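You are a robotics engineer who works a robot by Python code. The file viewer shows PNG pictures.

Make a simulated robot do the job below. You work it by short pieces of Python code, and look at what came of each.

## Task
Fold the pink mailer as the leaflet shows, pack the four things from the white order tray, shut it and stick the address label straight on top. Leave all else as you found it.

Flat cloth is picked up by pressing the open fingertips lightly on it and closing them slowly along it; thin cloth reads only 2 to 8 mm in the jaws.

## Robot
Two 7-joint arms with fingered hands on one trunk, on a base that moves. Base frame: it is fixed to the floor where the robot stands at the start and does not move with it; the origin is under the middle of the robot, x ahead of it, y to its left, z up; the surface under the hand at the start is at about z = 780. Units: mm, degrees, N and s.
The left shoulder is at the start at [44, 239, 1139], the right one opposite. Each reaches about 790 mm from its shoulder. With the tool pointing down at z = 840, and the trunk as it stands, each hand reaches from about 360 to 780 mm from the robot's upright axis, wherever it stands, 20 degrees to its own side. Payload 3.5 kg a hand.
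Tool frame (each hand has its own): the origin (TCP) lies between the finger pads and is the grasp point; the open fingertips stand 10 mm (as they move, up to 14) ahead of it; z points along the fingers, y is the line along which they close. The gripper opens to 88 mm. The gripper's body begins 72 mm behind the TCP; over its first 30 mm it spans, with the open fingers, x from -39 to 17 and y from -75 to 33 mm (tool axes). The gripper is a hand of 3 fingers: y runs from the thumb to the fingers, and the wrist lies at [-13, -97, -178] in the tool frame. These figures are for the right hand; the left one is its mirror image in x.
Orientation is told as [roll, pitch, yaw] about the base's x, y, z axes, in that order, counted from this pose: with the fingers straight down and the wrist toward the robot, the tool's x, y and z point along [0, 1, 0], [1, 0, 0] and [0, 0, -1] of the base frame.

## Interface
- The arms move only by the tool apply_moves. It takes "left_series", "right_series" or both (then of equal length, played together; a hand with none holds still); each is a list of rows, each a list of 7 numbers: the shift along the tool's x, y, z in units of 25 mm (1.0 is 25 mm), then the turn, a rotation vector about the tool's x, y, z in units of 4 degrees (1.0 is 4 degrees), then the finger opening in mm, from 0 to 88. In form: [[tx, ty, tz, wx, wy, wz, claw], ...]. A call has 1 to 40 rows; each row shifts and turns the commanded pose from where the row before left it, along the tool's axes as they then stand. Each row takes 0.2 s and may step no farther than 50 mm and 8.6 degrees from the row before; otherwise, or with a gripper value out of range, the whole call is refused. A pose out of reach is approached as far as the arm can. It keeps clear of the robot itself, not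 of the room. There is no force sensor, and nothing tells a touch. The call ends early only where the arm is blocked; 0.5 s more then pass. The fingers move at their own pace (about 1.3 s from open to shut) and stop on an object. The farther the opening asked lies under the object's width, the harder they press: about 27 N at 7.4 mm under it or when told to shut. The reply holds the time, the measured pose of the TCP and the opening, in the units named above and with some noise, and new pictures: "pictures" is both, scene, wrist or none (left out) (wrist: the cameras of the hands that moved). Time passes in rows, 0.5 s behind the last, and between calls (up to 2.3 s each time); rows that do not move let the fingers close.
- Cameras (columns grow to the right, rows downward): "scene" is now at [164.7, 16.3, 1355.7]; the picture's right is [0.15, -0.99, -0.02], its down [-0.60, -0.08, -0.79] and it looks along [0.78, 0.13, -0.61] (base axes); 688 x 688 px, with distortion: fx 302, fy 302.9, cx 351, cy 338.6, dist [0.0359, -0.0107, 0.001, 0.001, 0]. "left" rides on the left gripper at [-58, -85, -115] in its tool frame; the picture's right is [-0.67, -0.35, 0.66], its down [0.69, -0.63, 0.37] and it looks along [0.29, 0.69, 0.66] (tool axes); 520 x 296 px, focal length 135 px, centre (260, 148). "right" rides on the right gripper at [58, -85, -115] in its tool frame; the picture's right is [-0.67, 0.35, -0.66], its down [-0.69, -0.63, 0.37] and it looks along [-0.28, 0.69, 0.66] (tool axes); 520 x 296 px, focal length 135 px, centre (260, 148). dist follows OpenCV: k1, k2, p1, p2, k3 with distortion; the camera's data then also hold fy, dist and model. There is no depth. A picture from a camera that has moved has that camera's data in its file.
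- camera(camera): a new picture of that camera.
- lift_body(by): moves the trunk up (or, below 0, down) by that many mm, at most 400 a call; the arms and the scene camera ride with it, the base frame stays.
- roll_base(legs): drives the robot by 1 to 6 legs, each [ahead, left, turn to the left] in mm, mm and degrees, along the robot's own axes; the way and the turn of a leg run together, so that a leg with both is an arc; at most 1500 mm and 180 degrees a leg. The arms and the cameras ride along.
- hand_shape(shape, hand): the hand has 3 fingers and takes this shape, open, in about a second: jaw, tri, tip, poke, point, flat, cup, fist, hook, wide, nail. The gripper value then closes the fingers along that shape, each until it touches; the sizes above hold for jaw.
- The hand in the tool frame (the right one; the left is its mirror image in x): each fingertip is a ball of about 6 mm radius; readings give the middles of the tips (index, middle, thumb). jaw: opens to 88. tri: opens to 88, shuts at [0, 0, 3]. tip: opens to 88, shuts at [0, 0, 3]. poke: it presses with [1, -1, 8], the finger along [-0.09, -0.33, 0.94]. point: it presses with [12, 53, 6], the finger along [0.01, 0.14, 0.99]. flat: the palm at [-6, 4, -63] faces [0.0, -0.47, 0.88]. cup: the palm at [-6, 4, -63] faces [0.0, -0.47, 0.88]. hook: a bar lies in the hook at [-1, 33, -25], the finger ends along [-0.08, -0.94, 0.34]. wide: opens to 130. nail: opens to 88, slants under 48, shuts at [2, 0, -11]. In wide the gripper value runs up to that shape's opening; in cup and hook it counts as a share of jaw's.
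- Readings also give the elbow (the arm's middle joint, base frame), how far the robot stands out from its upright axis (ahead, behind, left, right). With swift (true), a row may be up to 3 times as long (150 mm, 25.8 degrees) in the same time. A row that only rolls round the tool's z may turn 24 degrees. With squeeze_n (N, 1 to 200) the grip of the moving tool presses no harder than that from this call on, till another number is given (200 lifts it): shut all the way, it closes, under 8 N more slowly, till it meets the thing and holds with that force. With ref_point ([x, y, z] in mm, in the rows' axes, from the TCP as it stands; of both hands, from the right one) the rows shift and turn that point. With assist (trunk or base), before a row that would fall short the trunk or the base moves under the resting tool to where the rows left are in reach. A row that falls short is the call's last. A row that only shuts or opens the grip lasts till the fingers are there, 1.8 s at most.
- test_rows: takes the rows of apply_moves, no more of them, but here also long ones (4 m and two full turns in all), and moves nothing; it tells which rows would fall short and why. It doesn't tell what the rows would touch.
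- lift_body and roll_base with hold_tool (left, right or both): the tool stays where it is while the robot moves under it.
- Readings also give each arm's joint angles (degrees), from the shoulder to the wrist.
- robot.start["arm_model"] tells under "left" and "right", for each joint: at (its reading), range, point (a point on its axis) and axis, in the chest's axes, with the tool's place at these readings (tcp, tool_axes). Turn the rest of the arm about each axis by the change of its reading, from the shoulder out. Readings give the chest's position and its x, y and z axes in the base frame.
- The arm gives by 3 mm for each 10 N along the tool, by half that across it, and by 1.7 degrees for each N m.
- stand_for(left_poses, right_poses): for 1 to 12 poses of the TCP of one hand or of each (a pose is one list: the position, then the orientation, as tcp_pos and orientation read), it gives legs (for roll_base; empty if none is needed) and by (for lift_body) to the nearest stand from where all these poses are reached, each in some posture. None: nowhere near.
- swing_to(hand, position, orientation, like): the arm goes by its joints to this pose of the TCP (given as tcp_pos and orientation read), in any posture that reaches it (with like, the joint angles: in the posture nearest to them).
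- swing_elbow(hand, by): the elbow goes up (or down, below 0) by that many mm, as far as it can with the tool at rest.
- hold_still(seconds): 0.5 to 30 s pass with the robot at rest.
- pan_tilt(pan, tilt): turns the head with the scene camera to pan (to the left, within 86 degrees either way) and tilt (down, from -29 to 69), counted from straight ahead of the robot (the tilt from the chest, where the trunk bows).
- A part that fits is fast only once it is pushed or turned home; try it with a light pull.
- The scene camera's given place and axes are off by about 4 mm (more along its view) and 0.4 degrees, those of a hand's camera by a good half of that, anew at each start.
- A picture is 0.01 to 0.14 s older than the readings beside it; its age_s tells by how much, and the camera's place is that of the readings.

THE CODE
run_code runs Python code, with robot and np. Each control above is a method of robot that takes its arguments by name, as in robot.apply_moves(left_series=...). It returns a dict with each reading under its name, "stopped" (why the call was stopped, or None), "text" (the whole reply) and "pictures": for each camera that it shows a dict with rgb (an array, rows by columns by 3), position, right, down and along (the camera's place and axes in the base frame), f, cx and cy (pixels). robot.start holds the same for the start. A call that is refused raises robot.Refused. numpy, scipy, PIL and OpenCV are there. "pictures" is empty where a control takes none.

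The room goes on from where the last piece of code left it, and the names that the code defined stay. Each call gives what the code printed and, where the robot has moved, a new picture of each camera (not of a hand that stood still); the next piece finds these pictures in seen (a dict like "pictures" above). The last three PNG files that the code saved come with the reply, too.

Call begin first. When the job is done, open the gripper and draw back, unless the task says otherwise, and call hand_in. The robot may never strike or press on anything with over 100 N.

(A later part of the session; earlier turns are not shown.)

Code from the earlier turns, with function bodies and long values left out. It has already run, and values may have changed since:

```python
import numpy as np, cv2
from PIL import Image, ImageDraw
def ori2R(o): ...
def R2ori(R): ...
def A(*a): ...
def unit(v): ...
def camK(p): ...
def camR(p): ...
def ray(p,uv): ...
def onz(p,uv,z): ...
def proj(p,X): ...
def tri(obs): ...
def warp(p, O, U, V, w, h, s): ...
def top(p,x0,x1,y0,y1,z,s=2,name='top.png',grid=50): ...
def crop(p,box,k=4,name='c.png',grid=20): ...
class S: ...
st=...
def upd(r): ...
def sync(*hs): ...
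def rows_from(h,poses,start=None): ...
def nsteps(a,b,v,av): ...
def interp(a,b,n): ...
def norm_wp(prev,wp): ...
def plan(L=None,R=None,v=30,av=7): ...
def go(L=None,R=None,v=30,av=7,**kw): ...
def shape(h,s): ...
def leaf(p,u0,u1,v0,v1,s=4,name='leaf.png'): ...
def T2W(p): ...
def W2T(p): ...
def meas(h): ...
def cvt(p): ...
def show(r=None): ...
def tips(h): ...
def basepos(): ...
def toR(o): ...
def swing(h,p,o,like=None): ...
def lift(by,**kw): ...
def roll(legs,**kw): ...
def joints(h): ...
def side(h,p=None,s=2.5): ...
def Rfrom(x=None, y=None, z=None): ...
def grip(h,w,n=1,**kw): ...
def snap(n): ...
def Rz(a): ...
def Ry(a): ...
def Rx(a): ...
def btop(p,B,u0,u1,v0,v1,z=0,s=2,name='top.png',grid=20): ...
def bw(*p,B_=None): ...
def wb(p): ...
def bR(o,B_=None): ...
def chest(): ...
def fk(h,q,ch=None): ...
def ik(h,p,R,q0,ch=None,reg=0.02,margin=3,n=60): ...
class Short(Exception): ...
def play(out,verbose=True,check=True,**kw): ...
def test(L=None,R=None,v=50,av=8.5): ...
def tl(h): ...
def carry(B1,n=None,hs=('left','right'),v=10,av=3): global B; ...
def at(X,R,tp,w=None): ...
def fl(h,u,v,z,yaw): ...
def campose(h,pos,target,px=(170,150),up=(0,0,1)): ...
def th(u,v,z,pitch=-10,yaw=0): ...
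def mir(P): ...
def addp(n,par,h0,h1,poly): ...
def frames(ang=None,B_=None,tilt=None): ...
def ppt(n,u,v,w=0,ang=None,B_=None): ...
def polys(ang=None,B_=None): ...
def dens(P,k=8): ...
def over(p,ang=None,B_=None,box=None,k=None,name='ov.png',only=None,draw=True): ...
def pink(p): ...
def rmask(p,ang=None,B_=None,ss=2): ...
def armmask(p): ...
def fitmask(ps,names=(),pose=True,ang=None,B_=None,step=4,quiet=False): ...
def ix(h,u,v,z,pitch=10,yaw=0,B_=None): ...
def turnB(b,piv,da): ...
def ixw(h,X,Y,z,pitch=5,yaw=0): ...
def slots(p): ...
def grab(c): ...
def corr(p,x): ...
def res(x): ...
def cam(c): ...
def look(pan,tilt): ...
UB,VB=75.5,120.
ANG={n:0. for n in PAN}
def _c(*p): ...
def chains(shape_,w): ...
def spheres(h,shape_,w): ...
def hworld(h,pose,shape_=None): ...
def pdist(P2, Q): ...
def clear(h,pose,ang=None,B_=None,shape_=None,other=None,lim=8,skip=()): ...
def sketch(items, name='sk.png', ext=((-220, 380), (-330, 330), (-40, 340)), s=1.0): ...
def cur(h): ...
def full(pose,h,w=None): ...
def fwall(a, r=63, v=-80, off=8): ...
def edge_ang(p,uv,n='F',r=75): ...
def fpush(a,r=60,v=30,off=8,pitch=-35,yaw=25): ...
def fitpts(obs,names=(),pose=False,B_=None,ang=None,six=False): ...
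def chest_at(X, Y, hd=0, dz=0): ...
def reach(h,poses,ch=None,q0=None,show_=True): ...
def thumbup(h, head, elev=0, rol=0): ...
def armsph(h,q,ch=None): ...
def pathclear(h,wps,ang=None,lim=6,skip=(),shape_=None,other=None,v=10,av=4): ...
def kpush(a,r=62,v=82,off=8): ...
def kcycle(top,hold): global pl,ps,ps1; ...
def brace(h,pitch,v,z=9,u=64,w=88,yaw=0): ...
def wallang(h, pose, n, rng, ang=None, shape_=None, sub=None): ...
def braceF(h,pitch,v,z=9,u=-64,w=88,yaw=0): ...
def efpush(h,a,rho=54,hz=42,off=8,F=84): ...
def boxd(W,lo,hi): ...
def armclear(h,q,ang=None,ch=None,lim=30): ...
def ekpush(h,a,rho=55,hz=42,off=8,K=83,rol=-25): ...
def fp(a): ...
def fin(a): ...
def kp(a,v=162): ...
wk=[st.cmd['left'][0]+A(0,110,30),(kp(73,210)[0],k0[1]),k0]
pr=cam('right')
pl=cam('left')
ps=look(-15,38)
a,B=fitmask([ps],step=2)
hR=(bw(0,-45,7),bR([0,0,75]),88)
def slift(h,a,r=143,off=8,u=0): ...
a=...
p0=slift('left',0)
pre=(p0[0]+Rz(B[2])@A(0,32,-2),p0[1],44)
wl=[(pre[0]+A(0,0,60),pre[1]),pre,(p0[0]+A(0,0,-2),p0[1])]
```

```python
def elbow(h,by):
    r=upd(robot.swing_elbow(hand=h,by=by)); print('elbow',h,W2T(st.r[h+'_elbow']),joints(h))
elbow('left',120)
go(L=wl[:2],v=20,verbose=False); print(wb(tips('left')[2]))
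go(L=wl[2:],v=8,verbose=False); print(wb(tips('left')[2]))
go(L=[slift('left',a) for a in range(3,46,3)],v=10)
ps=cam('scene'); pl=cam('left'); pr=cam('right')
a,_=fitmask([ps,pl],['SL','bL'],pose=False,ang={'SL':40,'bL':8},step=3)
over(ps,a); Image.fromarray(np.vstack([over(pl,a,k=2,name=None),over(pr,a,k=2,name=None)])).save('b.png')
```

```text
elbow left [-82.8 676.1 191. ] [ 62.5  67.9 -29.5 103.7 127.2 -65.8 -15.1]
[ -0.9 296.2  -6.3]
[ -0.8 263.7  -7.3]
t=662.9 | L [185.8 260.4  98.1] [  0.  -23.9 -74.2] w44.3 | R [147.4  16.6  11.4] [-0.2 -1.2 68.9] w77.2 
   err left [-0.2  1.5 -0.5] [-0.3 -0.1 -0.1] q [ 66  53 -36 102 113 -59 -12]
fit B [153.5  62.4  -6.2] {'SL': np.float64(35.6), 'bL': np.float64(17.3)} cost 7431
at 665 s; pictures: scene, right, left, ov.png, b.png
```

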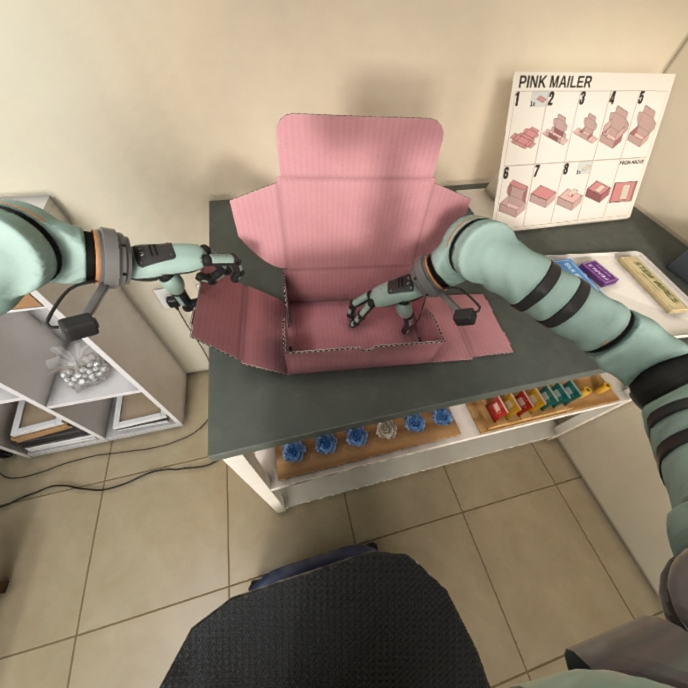

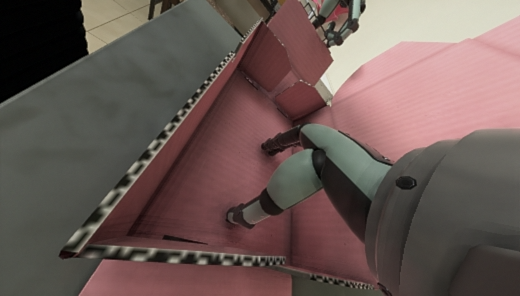

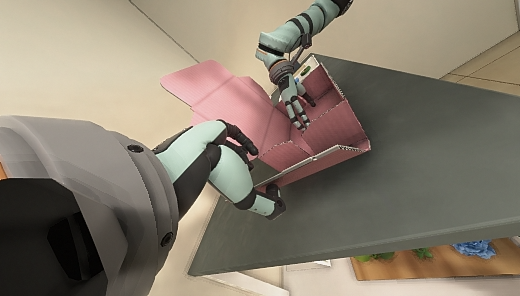

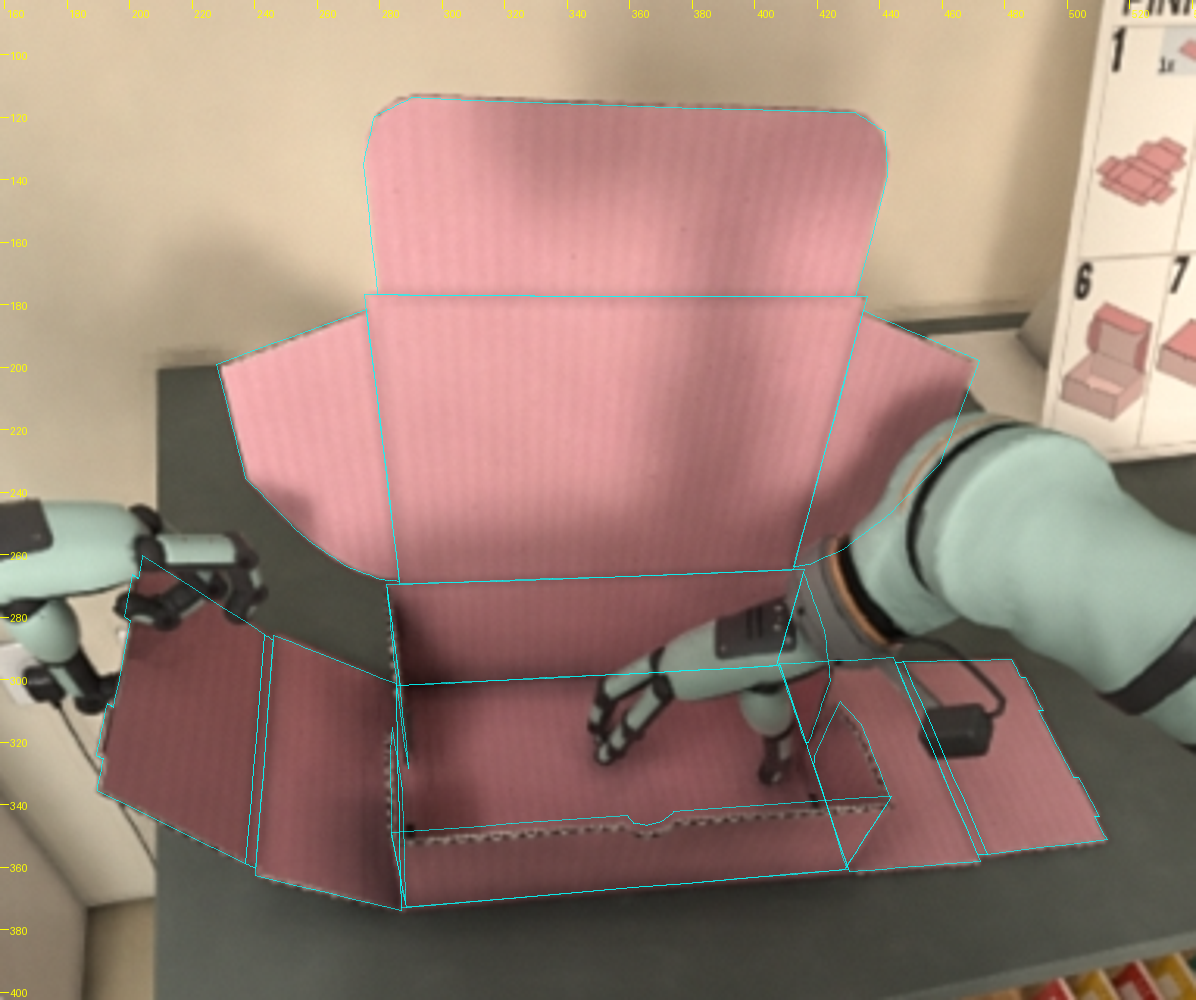

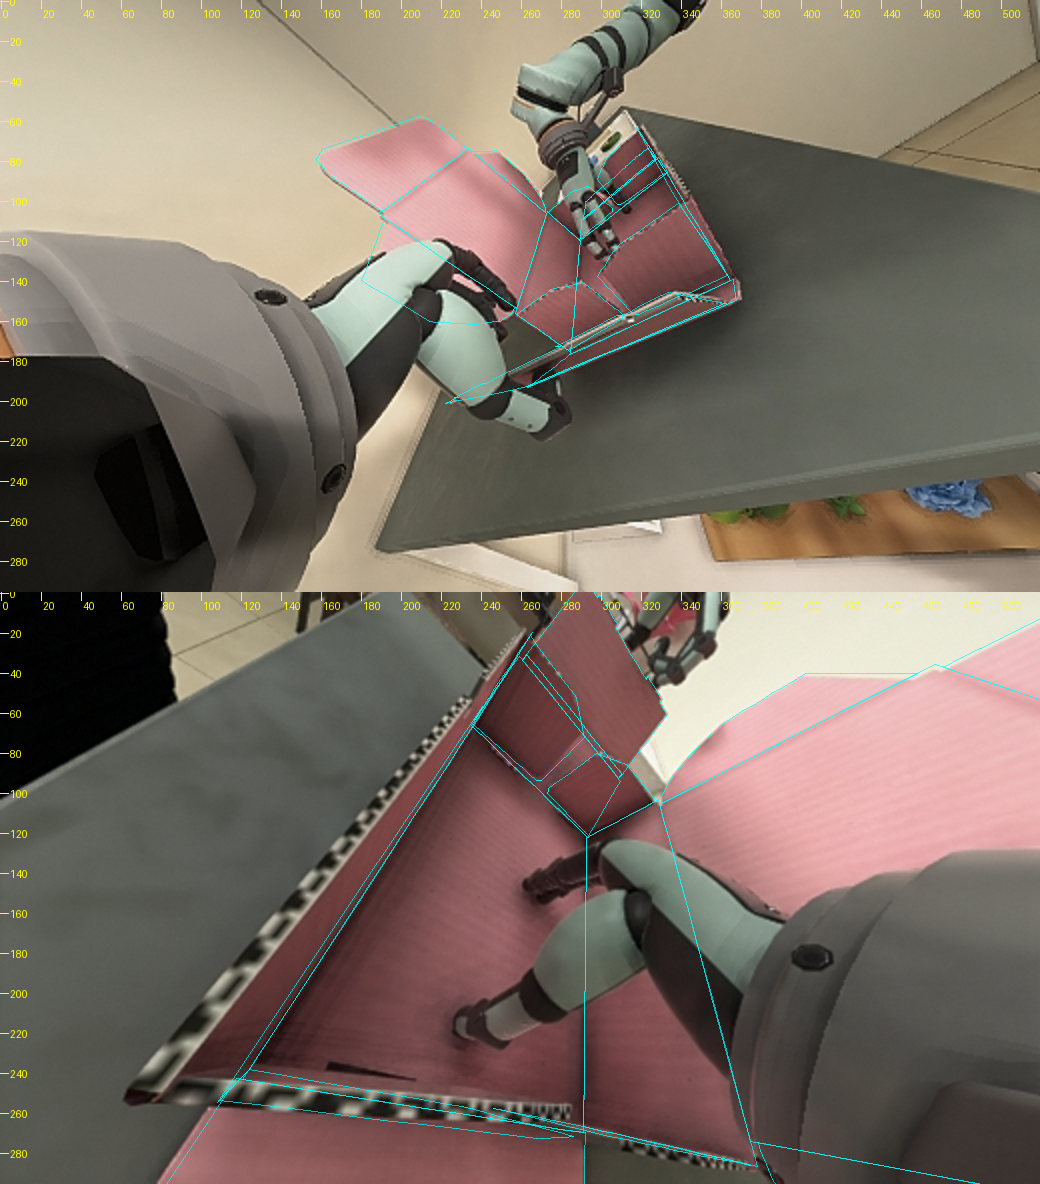

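```python
for a in (60,80,99): print(a,clear('left',slift('left',a,r=135),{'SL':a-10,'bL':10,'IL':10},other=(cur('right'),None)))
go(L=[slift('left',a,r=np.interp(a,[45,60],[143,135])) for a in range(48,100,3)],v=10)
upd(robot.hold_still(seconds=2.5))
ps=cam('scene'); pl=cam('left'); pr=cam('right')
a,_=fitmask([ps,pl],['SL','bL'],pose=False,ang={'SL':88,'bL':20},step=3)
over(ps,a); Image.fromarray(np.vstack([over(pl,a,k=2,name=None),over(pr,a,k=2,name=None)])).save('b.png')
```

```text
60 {'IL': ('t3', -4)}
80 {'IL': ('t3', -4)}
99 {'IL': ('t3', -4)}
t=671.2 | L [173.4 140.6 136.3] [  0.2 -20.2 -74.4] w44.7 | R [147.8  16.6  10.8] [-0.2 -1.1 68.9] w79.1 
   err left [0.2 1.  0.5] [-0.1 -0.2 -0.2] q [ 83  41 -47  99  99 -61  10]
fit B [153.5  62.4  -6.2] {'SL': np.float64(88.9), 'bL': np.float64(23.0)} cost 12530
at 676 s; pictures: scene, left, ov.png, b.png
```

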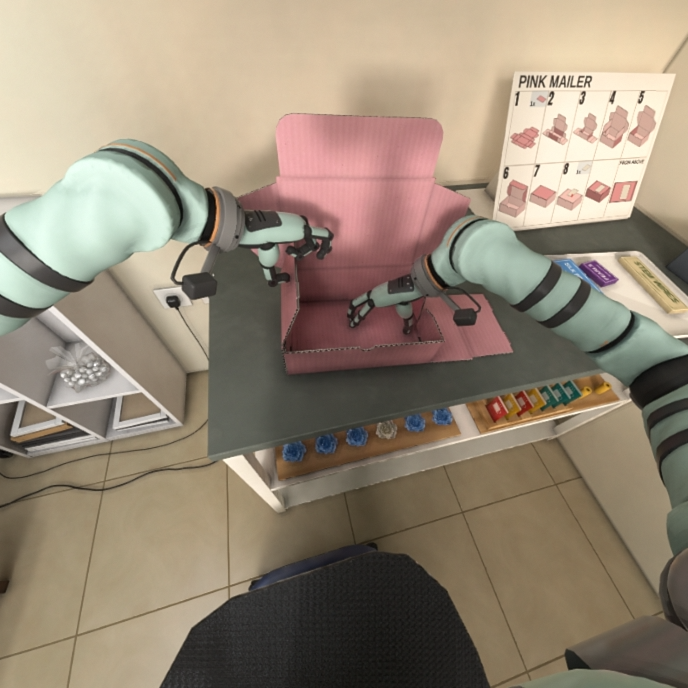

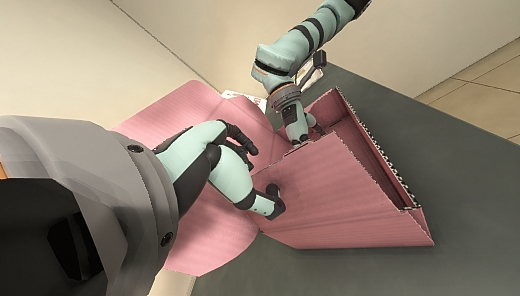

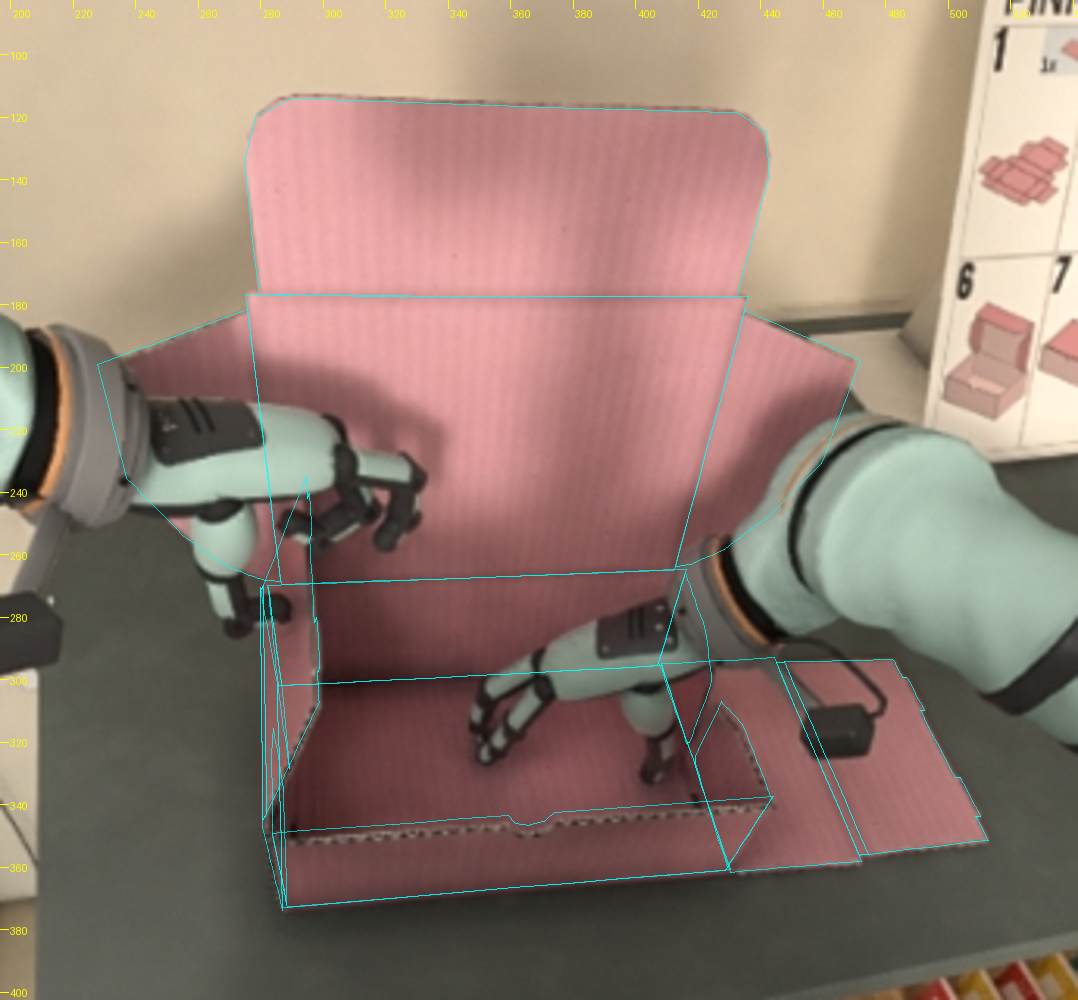

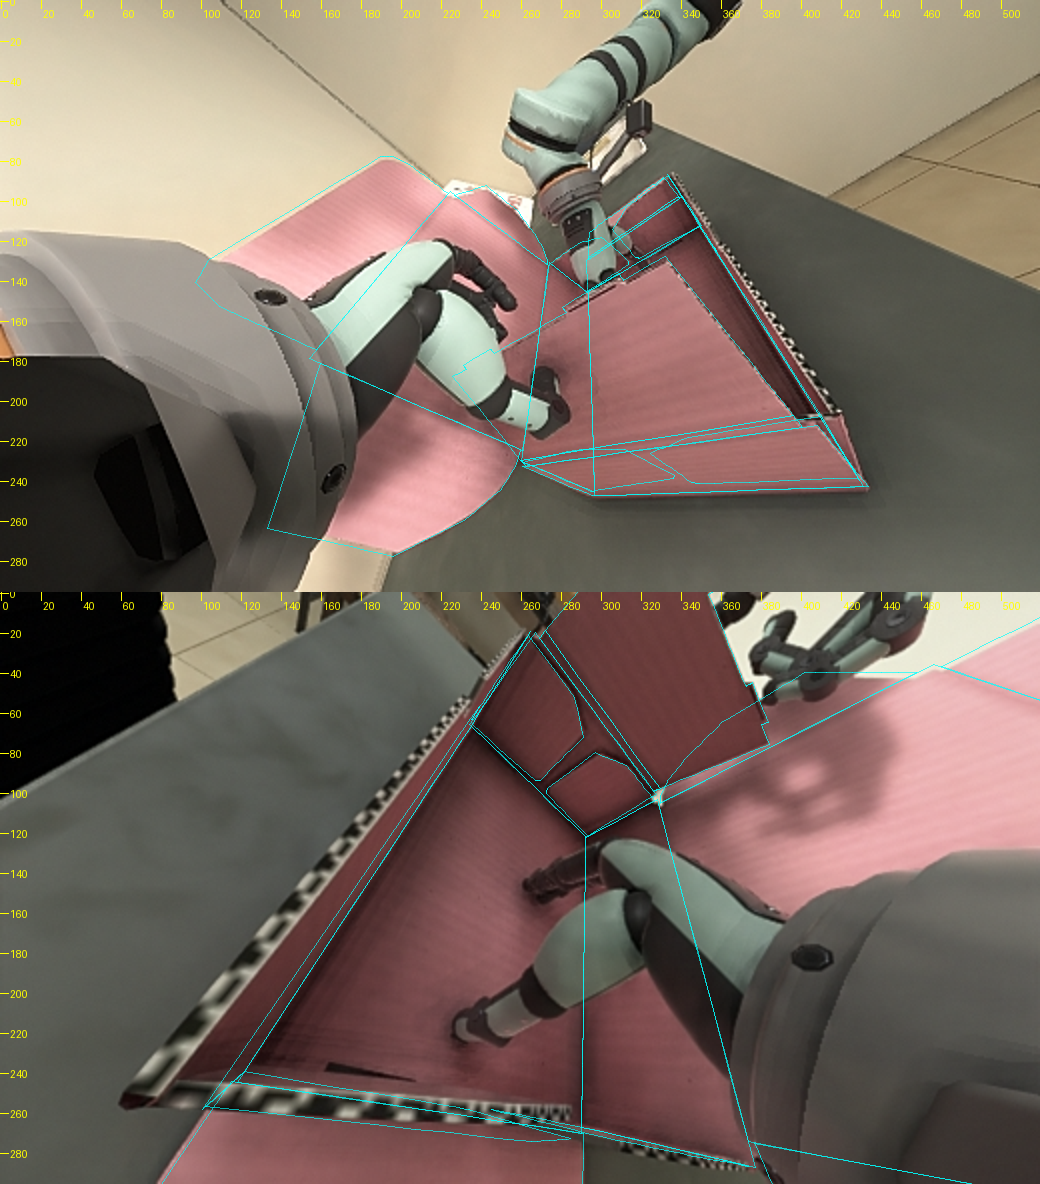

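```python
go(L=[slift('left',a,r=135) for a in range(94,53,-5)],verbose=False)
go(L=[st.cmd['left'][0]+Rz(B[2])@A(0,40,70)],verbose=False)
shape('left','jaw')
ps=cam('scene'); pl=cam('left')
a,B=fitmask([ps,pl],['SL','bL','K'],ang={'SL':68,'bL':8},step=3); ANG.update(a); over(ps)
def rollang(h,phi,S=90): 
    n='L' if h=='left' else 'R'; return {'S'+n:S,'b'+n:phi/2,'I'+n:phi/2}
def rollpose(h,phi,S=90,dw=0):
    s=1 if h=='left' else -1; n='L' if s==1 else 'R'
    rho=np.interp(phi,[0,120,180],[52,52,44])
    Pf=wb(ppt('I'+n,0,s*(201.7+rho),-8.5,rollang(h,phi,S))); Pf[1]*=s
    Pt=A(0,np.interp(phi,[0,30,85,180],[200,180,128.5,128.5])+(90-S)*1.6,np.interp(phi,[0,85,135,180],[45,42,42,35]))
    d=Pf-Pt; L_=np.linalg.norm(d); y=d/L_
    if L_>100: Pt=Pf-100*y; L_=100
    pitch=-np.degrees(np.arctan2(y[2],-y[1])); M=(Pf+Pt)/2; M[1]*=s
    return at(bw(*M),bR([0,pitch,-90*s]),A(0,0,3),max(0,L_-12+dw))
for phi,S in ((5,62),(15,75),(25,90),(50,90),(70,90),(90,90),(110,90),(135,90),(160,90),(180,90)):
    p_=rollpose('left',phi,S); print(phi,S,'w%.0f'%p_[2],R2ori(Rz(-B[2])@p_[1])[1].round(),clear('left',p_,rollang('left',phi,S),other=(cur('right'),None),lim=5),clear('right',cur('right'),rollang('left',phi,S),skip=('base',),lim=10))
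sketch([(rollang('left',phi),{'left':(rollpose('left',phi),'jaw'),'right':(cur('right'),'jaw')}) for phi in (40,110,170)],ext=((-150,200),(-280,380),(-20,320)),s=1)
```

```text
fit B [150.8  61.9  -5.8] {'SL': np.float64(59.9), 'bL': np.float64(-1.9), 'K': np.float64(85.5)} cost 6843
5 62 w80 -53.0 {'IL': ('m3', 0)} {'table': ('m3', -2)}
15 75 w88 -54.0 {'IL': ('m3', 0)} {'table': ('m3', -2)}
25 90 w88 -49.0 {'IL': ('m3', 0)} {'table': ('m3', -2)}
50 90 w88 -46.0 {'IL': ('m3', 1)} {'table': ('m3', -2)}
70 90 w85 -43.0 {'IL': ('m3', 0)} {'table': ('m3', -2)}
90 90 w69 -37.0 {'SL': ('t3', 1), 'IL': ('m3', 0)} {'table': ('m3', -2)}
110 90 w59 -24.0 {'eFL': ('t3', 5), 'SL': ('t3', 1), 'IL': ('m3', 0)} {'table': ('m3', -2)}
135 90 w44 -9.0 {'eFL': ('t3', 5), 'SL': ('t3', 1), 'IL': ('m3', 0)} {'table': ('m3', -2)}
160 90 w26 0.0 {'eFL': ('t3', 4), 'SL': ('t3', 0), 'IL': ('m3', 0)} {'table': ('m3', -2)}
180 90 w11 3.0 {'eFL': ('t3', 4), 'eKL': ('m3', 1), 'SL': ('t3', 0), 'IL': ('m3', -1)} {'table': ('m3', -2)}
at 685 s; pictures: scene, right, left, ov.png, sk.png
```

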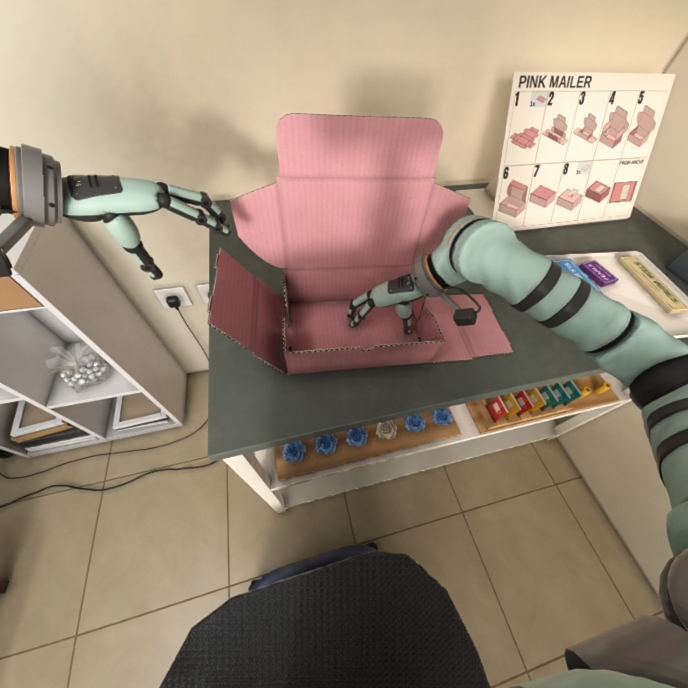

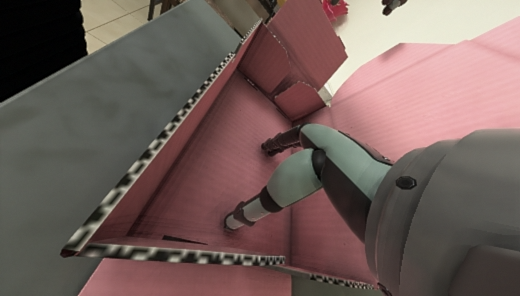

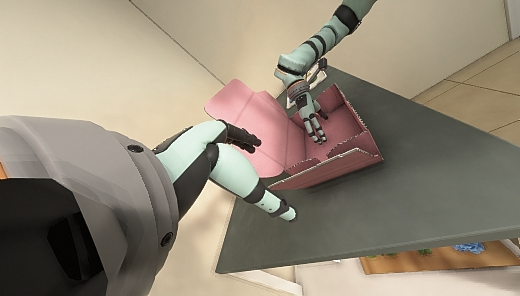

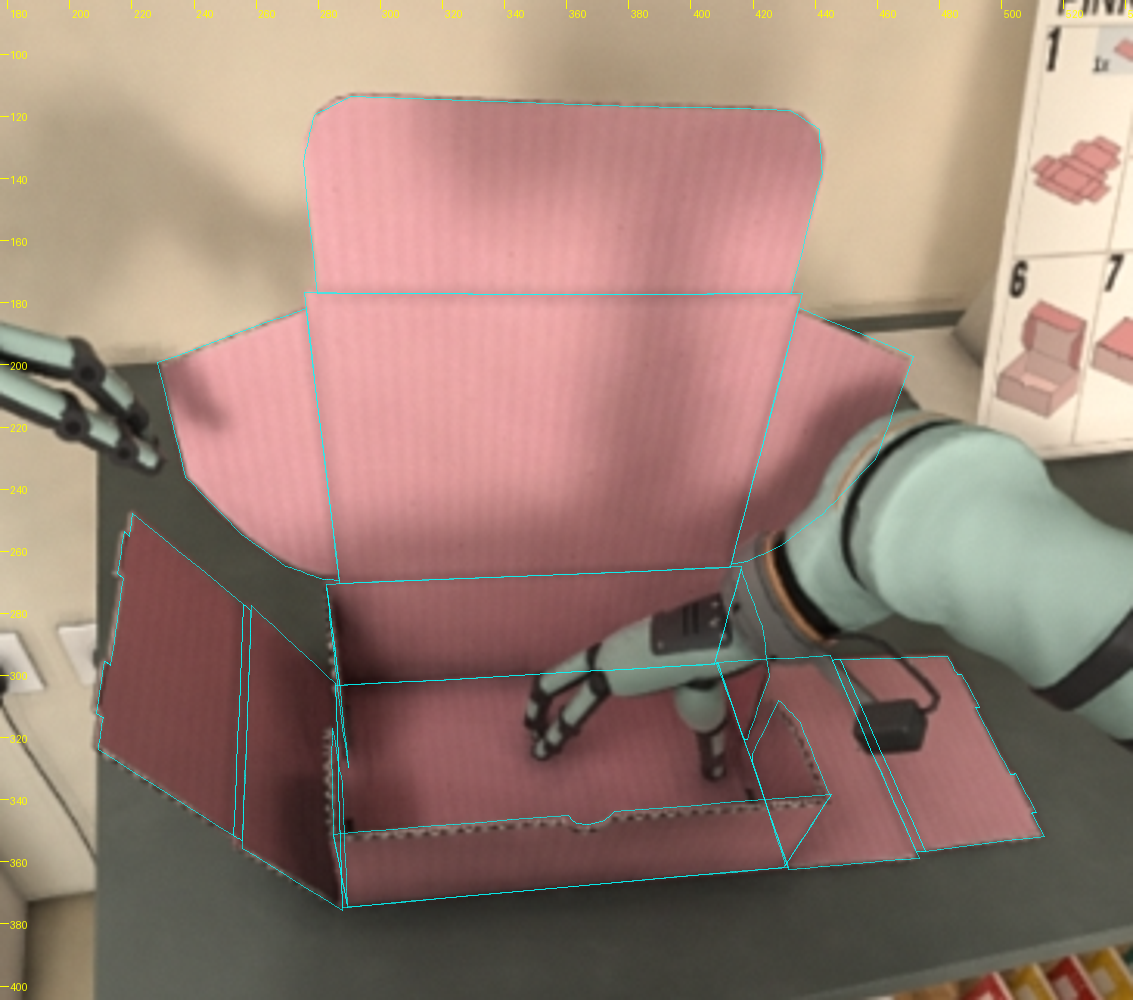

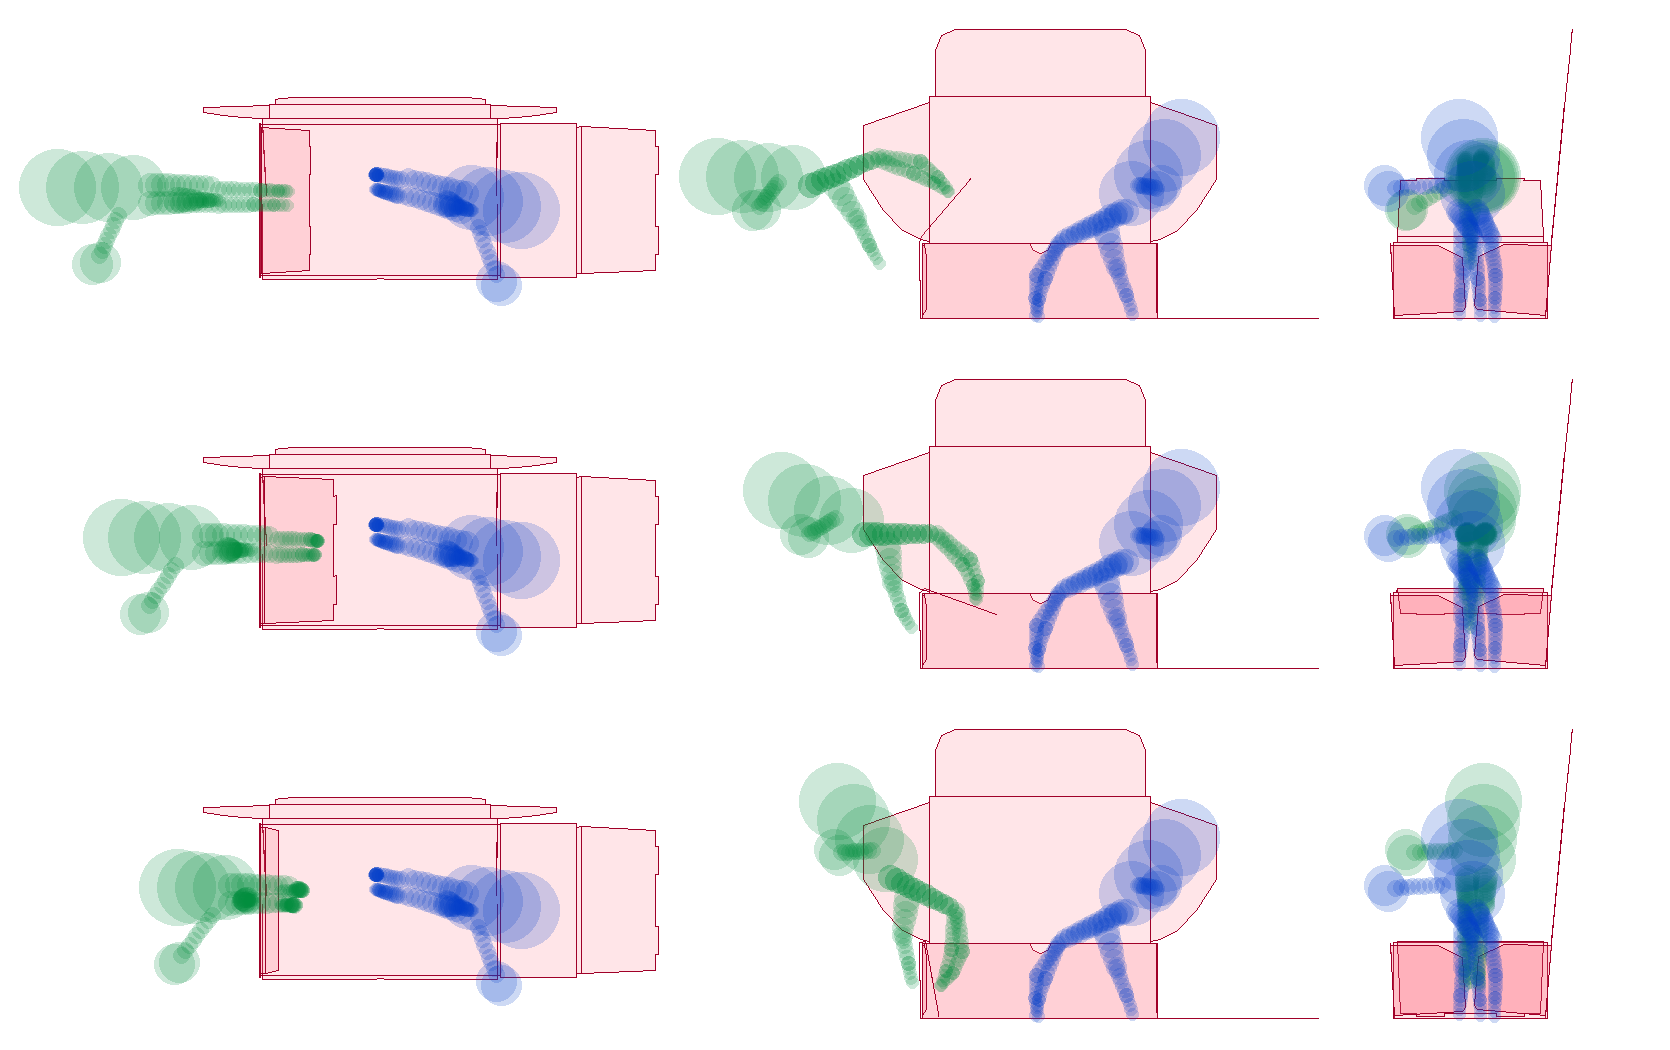

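```python
import glob, os
fs=sorted(glob.glob('/workdir/runs/start0/lib*.py'))
print([(os.path.basename(f),os.path.getsize(f)) for f in fs])
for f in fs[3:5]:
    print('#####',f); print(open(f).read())
```

```text
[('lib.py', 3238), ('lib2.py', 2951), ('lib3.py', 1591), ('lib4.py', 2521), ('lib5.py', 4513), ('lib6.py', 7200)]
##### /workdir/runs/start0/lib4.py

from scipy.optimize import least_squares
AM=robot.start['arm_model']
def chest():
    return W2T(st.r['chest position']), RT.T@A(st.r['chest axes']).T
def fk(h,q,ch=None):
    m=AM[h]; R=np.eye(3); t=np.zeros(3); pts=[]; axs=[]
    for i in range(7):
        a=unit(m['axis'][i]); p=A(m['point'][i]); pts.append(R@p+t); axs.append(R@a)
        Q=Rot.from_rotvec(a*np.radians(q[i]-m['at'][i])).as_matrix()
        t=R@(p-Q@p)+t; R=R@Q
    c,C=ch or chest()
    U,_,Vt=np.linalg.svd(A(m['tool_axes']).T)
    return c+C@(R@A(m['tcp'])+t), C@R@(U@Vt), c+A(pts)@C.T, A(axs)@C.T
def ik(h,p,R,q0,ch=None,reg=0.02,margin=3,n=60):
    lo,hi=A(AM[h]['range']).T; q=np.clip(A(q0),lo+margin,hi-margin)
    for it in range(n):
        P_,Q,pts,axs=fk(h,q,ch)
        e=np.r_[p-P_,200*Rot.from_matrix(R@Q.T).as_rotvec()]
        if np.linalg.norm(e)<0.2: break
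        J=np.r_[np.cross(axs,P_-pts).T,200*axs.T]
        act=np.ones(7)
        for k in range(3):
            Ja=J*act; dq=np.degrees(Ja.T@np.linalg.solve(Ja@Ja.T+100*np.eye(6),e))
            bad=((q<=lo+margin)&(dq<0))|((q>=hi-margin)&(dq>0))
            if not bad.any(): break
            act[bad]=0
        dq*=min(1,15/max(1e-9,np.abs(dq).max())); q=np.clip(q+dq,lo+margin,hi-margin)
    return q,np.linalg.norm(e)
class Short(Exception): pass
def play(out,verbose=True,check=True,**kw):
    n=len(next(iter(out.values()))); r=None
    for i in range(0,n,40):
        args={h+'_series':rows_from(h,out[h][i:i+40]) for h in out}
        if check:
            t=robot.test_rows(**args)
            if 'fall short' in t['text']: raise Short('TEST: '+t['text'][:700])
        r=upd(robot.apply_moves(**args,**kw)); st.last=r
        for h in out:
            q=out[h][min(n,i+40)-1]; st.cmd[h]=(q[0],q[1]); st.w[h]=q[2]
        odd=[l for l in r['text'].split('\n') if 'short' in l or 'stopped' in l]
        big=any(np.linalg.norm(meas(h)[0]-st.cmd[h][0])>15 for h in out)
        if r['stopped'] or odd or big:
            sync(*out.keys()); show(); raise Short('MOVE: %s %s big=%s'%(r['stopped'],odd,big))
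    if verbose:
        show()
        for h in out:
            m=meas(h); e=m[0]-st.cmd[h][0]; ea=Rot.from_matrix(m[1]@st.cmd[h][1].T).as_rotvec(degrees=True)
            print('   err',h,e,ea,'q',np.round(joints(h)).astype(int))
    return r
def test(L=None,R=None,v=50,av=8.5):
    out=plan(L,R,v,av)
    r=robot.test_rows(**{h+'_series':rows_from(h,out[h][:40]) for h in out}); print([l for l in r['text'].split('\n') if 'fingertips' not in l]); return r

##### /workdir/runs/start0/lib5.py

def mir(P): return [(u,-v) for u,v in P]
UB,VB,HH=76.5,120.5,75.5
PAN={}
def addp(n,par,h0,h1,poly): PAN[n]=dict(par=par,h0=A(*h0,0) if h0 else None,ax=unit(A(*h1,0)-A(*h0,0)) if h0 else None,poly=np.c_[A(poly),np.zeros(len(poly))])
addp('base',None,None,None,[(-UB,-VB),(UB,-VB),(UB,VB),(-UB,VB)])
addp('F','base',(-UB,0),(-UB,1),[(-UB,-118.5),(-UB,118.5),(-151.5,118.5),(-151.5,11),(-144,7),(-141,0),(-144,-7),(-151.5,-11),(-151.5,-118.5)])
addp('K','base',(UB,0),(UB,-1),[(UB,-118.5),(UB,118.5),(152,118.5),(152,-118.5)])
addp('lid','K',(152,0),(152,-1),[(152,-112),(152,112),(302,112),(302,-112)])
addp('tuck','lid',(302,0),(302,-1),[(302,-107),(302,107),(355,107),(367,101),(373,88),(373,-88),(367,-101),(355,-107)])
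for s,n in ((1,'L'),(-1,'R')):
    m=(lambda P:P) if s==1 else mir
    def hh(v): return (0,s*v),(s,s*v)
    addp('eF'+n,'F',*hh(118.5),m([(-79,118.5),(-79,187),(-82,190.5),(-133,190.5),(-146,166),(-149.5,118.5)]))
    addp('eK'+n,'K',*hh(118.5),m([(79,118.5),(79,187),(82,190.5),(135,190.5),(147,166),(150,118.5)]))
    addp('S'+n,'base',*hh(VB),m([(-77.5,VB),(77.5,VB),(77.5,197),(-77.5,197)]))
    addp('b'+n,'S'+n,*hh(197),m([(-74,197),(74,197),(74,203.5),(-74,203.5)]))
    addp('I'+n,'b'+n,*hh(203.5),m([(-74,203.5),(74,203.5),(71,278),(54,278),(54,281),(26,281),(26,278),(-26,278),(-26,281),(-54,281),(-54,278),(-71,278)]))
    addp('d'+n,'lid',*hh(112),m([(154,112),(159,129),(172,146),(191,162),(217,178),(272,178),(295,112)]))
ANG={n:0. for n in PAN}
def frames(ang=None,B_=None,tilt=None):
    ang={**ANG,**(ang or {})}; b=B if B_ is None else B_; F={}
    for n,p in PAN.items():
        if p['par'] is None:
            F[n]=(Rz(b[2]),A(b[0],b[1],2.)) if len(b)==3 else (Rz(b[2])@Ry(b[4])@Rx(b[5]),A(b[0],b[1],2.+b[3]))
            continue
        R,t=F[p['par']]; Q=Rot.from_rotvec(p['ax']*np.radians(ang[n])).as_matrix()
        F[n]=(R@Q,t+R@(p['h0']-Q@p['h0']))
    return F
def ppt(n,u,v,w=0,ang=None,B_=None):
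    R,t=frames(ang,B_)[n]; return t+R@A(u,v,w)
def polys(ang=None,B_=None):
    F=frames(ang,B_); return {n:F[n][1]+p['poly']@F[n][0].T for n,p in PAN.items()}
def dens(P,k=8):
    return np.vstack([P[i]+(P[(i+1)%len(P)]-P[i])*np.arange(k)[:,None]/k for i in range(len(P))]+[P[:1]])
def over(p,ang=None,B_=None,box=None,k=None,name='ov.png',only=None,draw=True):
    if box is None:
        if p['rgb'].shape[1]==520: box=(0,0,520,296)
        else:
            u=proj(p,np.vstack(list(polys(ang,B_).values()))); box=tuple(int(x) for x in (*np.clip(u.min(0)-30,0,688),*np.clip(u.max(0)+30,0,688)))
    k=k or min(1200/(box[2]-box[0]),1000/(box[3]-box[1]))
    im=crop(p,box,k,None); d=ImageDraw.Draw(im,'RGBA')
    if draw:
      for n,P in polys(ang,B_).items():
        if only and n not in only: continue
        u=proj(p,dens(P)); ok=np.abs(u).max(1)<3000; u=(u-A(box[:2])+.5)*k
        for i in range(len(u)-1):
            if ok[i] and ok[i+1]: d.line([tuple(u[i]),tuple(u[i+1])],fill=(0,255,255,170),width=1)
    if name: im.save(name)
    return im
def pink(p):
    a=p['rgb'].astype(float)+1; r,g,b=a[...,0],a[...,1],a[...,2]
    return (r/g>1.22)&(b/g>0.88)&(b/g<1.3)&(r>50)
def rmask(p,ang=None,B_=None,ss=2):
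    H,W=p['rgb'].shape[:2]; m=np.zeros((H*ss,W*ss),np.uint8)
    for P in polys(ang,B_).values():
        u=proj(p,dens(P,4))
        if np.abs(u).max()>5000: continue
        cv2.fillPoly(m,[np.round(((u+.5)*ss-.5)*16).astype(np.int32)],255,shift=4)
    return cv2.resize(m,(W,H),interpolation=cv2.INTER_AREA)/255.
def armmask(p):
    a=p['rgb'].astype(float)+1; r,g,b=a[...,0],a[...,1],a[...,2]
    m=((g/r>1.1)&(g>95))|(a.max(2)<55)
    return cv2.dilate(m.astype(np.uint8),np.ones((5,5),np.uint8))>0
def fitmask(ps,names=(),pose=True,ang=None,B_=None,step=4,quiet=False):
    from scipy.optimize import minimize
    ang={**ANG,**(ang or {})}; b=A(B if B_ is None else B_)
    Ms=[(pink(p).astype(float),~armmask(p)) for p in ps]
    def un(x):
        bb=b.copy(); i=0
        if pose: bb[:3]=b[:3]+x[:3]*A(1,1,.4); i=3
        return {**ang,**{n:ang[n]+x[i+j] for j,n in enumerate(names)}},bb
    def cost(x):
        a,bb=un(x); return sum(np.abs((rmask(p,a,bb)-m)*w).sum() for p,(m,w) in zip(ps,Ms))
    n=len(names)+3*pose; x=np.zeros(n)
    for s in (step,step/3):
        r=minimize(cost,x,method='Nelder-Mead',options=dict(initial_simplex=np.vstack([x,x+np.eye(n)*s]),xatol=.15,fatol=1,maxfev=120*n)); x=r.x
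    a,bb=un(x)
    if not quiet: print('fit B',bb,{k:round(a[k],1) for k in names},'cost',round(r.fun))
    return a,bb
at 685 s; pictures: none, as the robot has not moved
```

```python
ps=cam('scene'); pl=cam('left'); pr=cam('right')
over(ps,name='a.png'); over(pl,name='b.png'); 
show(); print(joints('left'),joints('right'),basepos())
print({k:round(float(v),1) for k,v in ANG.items()})
seq=[(0,50),(5,62),(15,75),(25,90),(50,90),(75,90),(100,90),(125,90),(150,90),(170,90),(180,90)]
for phi,S_ in seq:
    P=rollpose('left',phi,S_)
    print(phi,S_,wb(P[0]),R2ori(P[1]),round(P[2]),clear('left',P,rollang('left',phi,S_),other=(cur('right'),None)))
reach('left',[rollpose('left',*x) for x in seq]);
sketch([(rollang('left',*x),{'left':(rollpose('left',*x),'jaw'),'right':(cur('right'),'jaw')}) for x in [(0,50),(50,90),(125,90)]],'sk.png',s=.6)
```

```text
t=683.5 | L [188.1 279.8 175. ] [  0.1 -22.8 -74.4] w80.2 | R [147.6  18.2  10.6] [-0.2 -1.1 68.9] w81.7 
[ 74.7  58.7 -34.1 101.4 122.6 -66.7  -6.1] [ 51.8  61.5 -28.8 108.5 108.5 -79.6  -1.8] [-379.5  201.2    0.2]
{'base': 0.0, 'F': 87.0, 'K': 85.5, 'lid': -1.0, 'tuck': 0.0, 'eFL': 90.0, 'eKL': 93.0, 'SL': 59.9, 'bL': -1.9, 'IL': 0.0, 'dL': 0.0, 'eFR': 90.0, 'eKR': 91.0, 'SR': 0.0, 'bR': 0.0, 'IR': 0.0, 'dR': 0.0}
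0 50 [ -0.  240.4  74.1] [  0.  -46.3 -95.8] 63 {'IL': ('m2', -6)}
5 62 [  0.  216.3  83.6] [  0.  -53.3 -95.8] 80 {'IL': ('m3', 0)}
15 75 [  0.  180.9  94.5] [  0.  -53.7 -95.8] 88 {'IL': ('m3', 0)}
25 90 [ -0.  139.7  98.6] [  0.  -48.8 -95.8] 88 {'IL': ('m3', 0)}
50 90 [ -0.  120.3  89.4] [ -0.  -45.7 -95.8] 88 {'IL': ('m3', 1)}
75 90 [  0.  105.2  75.5] [  0.  -41.7 -95.8] 81 {'IL': ('m3', 0)}
100 90 [-0.  97.3 64.1] [  0.  -30.8 -95.8] 64 {'eFL': ('t3', 5), 'SL': ('t3', 1), 'IL': ('m3', 0)}
125 90 [-0. 99. 53.] [  0.  -15.  -95.8] 51 {'eFL': ('t3', 5), 'SL': ('t3', 1), 'IL': ('m3', 0)}
150 90 [  0.  106.   43.9] [  0.   -3.1 -95.8] 33 {'eFL': ('t3', 4), 'SL': ('t3', 0), 'IL': ('m3', 0)}
170 90 [  0.  113.2  38.9] [  0.    2.3 -95.8] 18 {'eFL': ('t3', 4), 'eKL': ('t3', 8), 'SL': ('t3', 0), 'bL': ('t1', 8), 'IL': ('m3', -1)}
180 90 [  0.  117.   37.5] [  0.    2.5 -95.8] 11 {'eFL': ('t3', 4), 'eKL': ('m3', 1), 'SL': ('t3', 0), 'bL': ('t1', 8), 'IL': ('m3', -1)}
   l [ 55  43 -23  79 156 -87 -50] e0 elbow [-60. 592.  86.] wrist [202. 440. 121.]
   l [ 54  39 -21  79 157 -85 -53] e0 elbow [-60. 576.  71.] wrist [200. 421. 113.]
   l [ 56  36 -23  82 153 -79 -52] e0 elbow [-53. 561.  68.] wrist [196. 386. 122.]
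   l [ 60  35 -27  85 145 -72 -48] e0 elbow [-38. 548.  78.] wrist [192. 342. 139.]
   l [ 61  33 -30  85 140 -70 -47] e0 elbow [-31. 539.  81.] wrist [190. 320. 137.]
   l [ 63  33 -33  84 136 -68 -45] e0 elbow [-25. 532.  85.] wrist [188. 301. 133.]
   l [ 69  35 -40  86 129 -68 -37] e0 elbow [ -8. 530. 112.] wrist [186. 280. 147.]
   l [ 79  37 -50  86 122 -72 -24] e0 elbow [ 14. 522. 154.] wrist [183. 255. 166.]
   l [ 85  36 -56  85 119 -77 -16] e0 elbow [ 27. 509. 183.] wrist [181. 237. 174.]
   l [ 88  36 -59  84 119 -80 -13] e0 elbow [ 31. 504. 194.] wrist [181. 231. 175.]
   l [ 88  37 -59  84 119 -80 -13] e0 elbow [ 30. 506. 193.] wrist [181. 235. 174.]
at 688 s; pictures: a.png, b.png, sk.png
```

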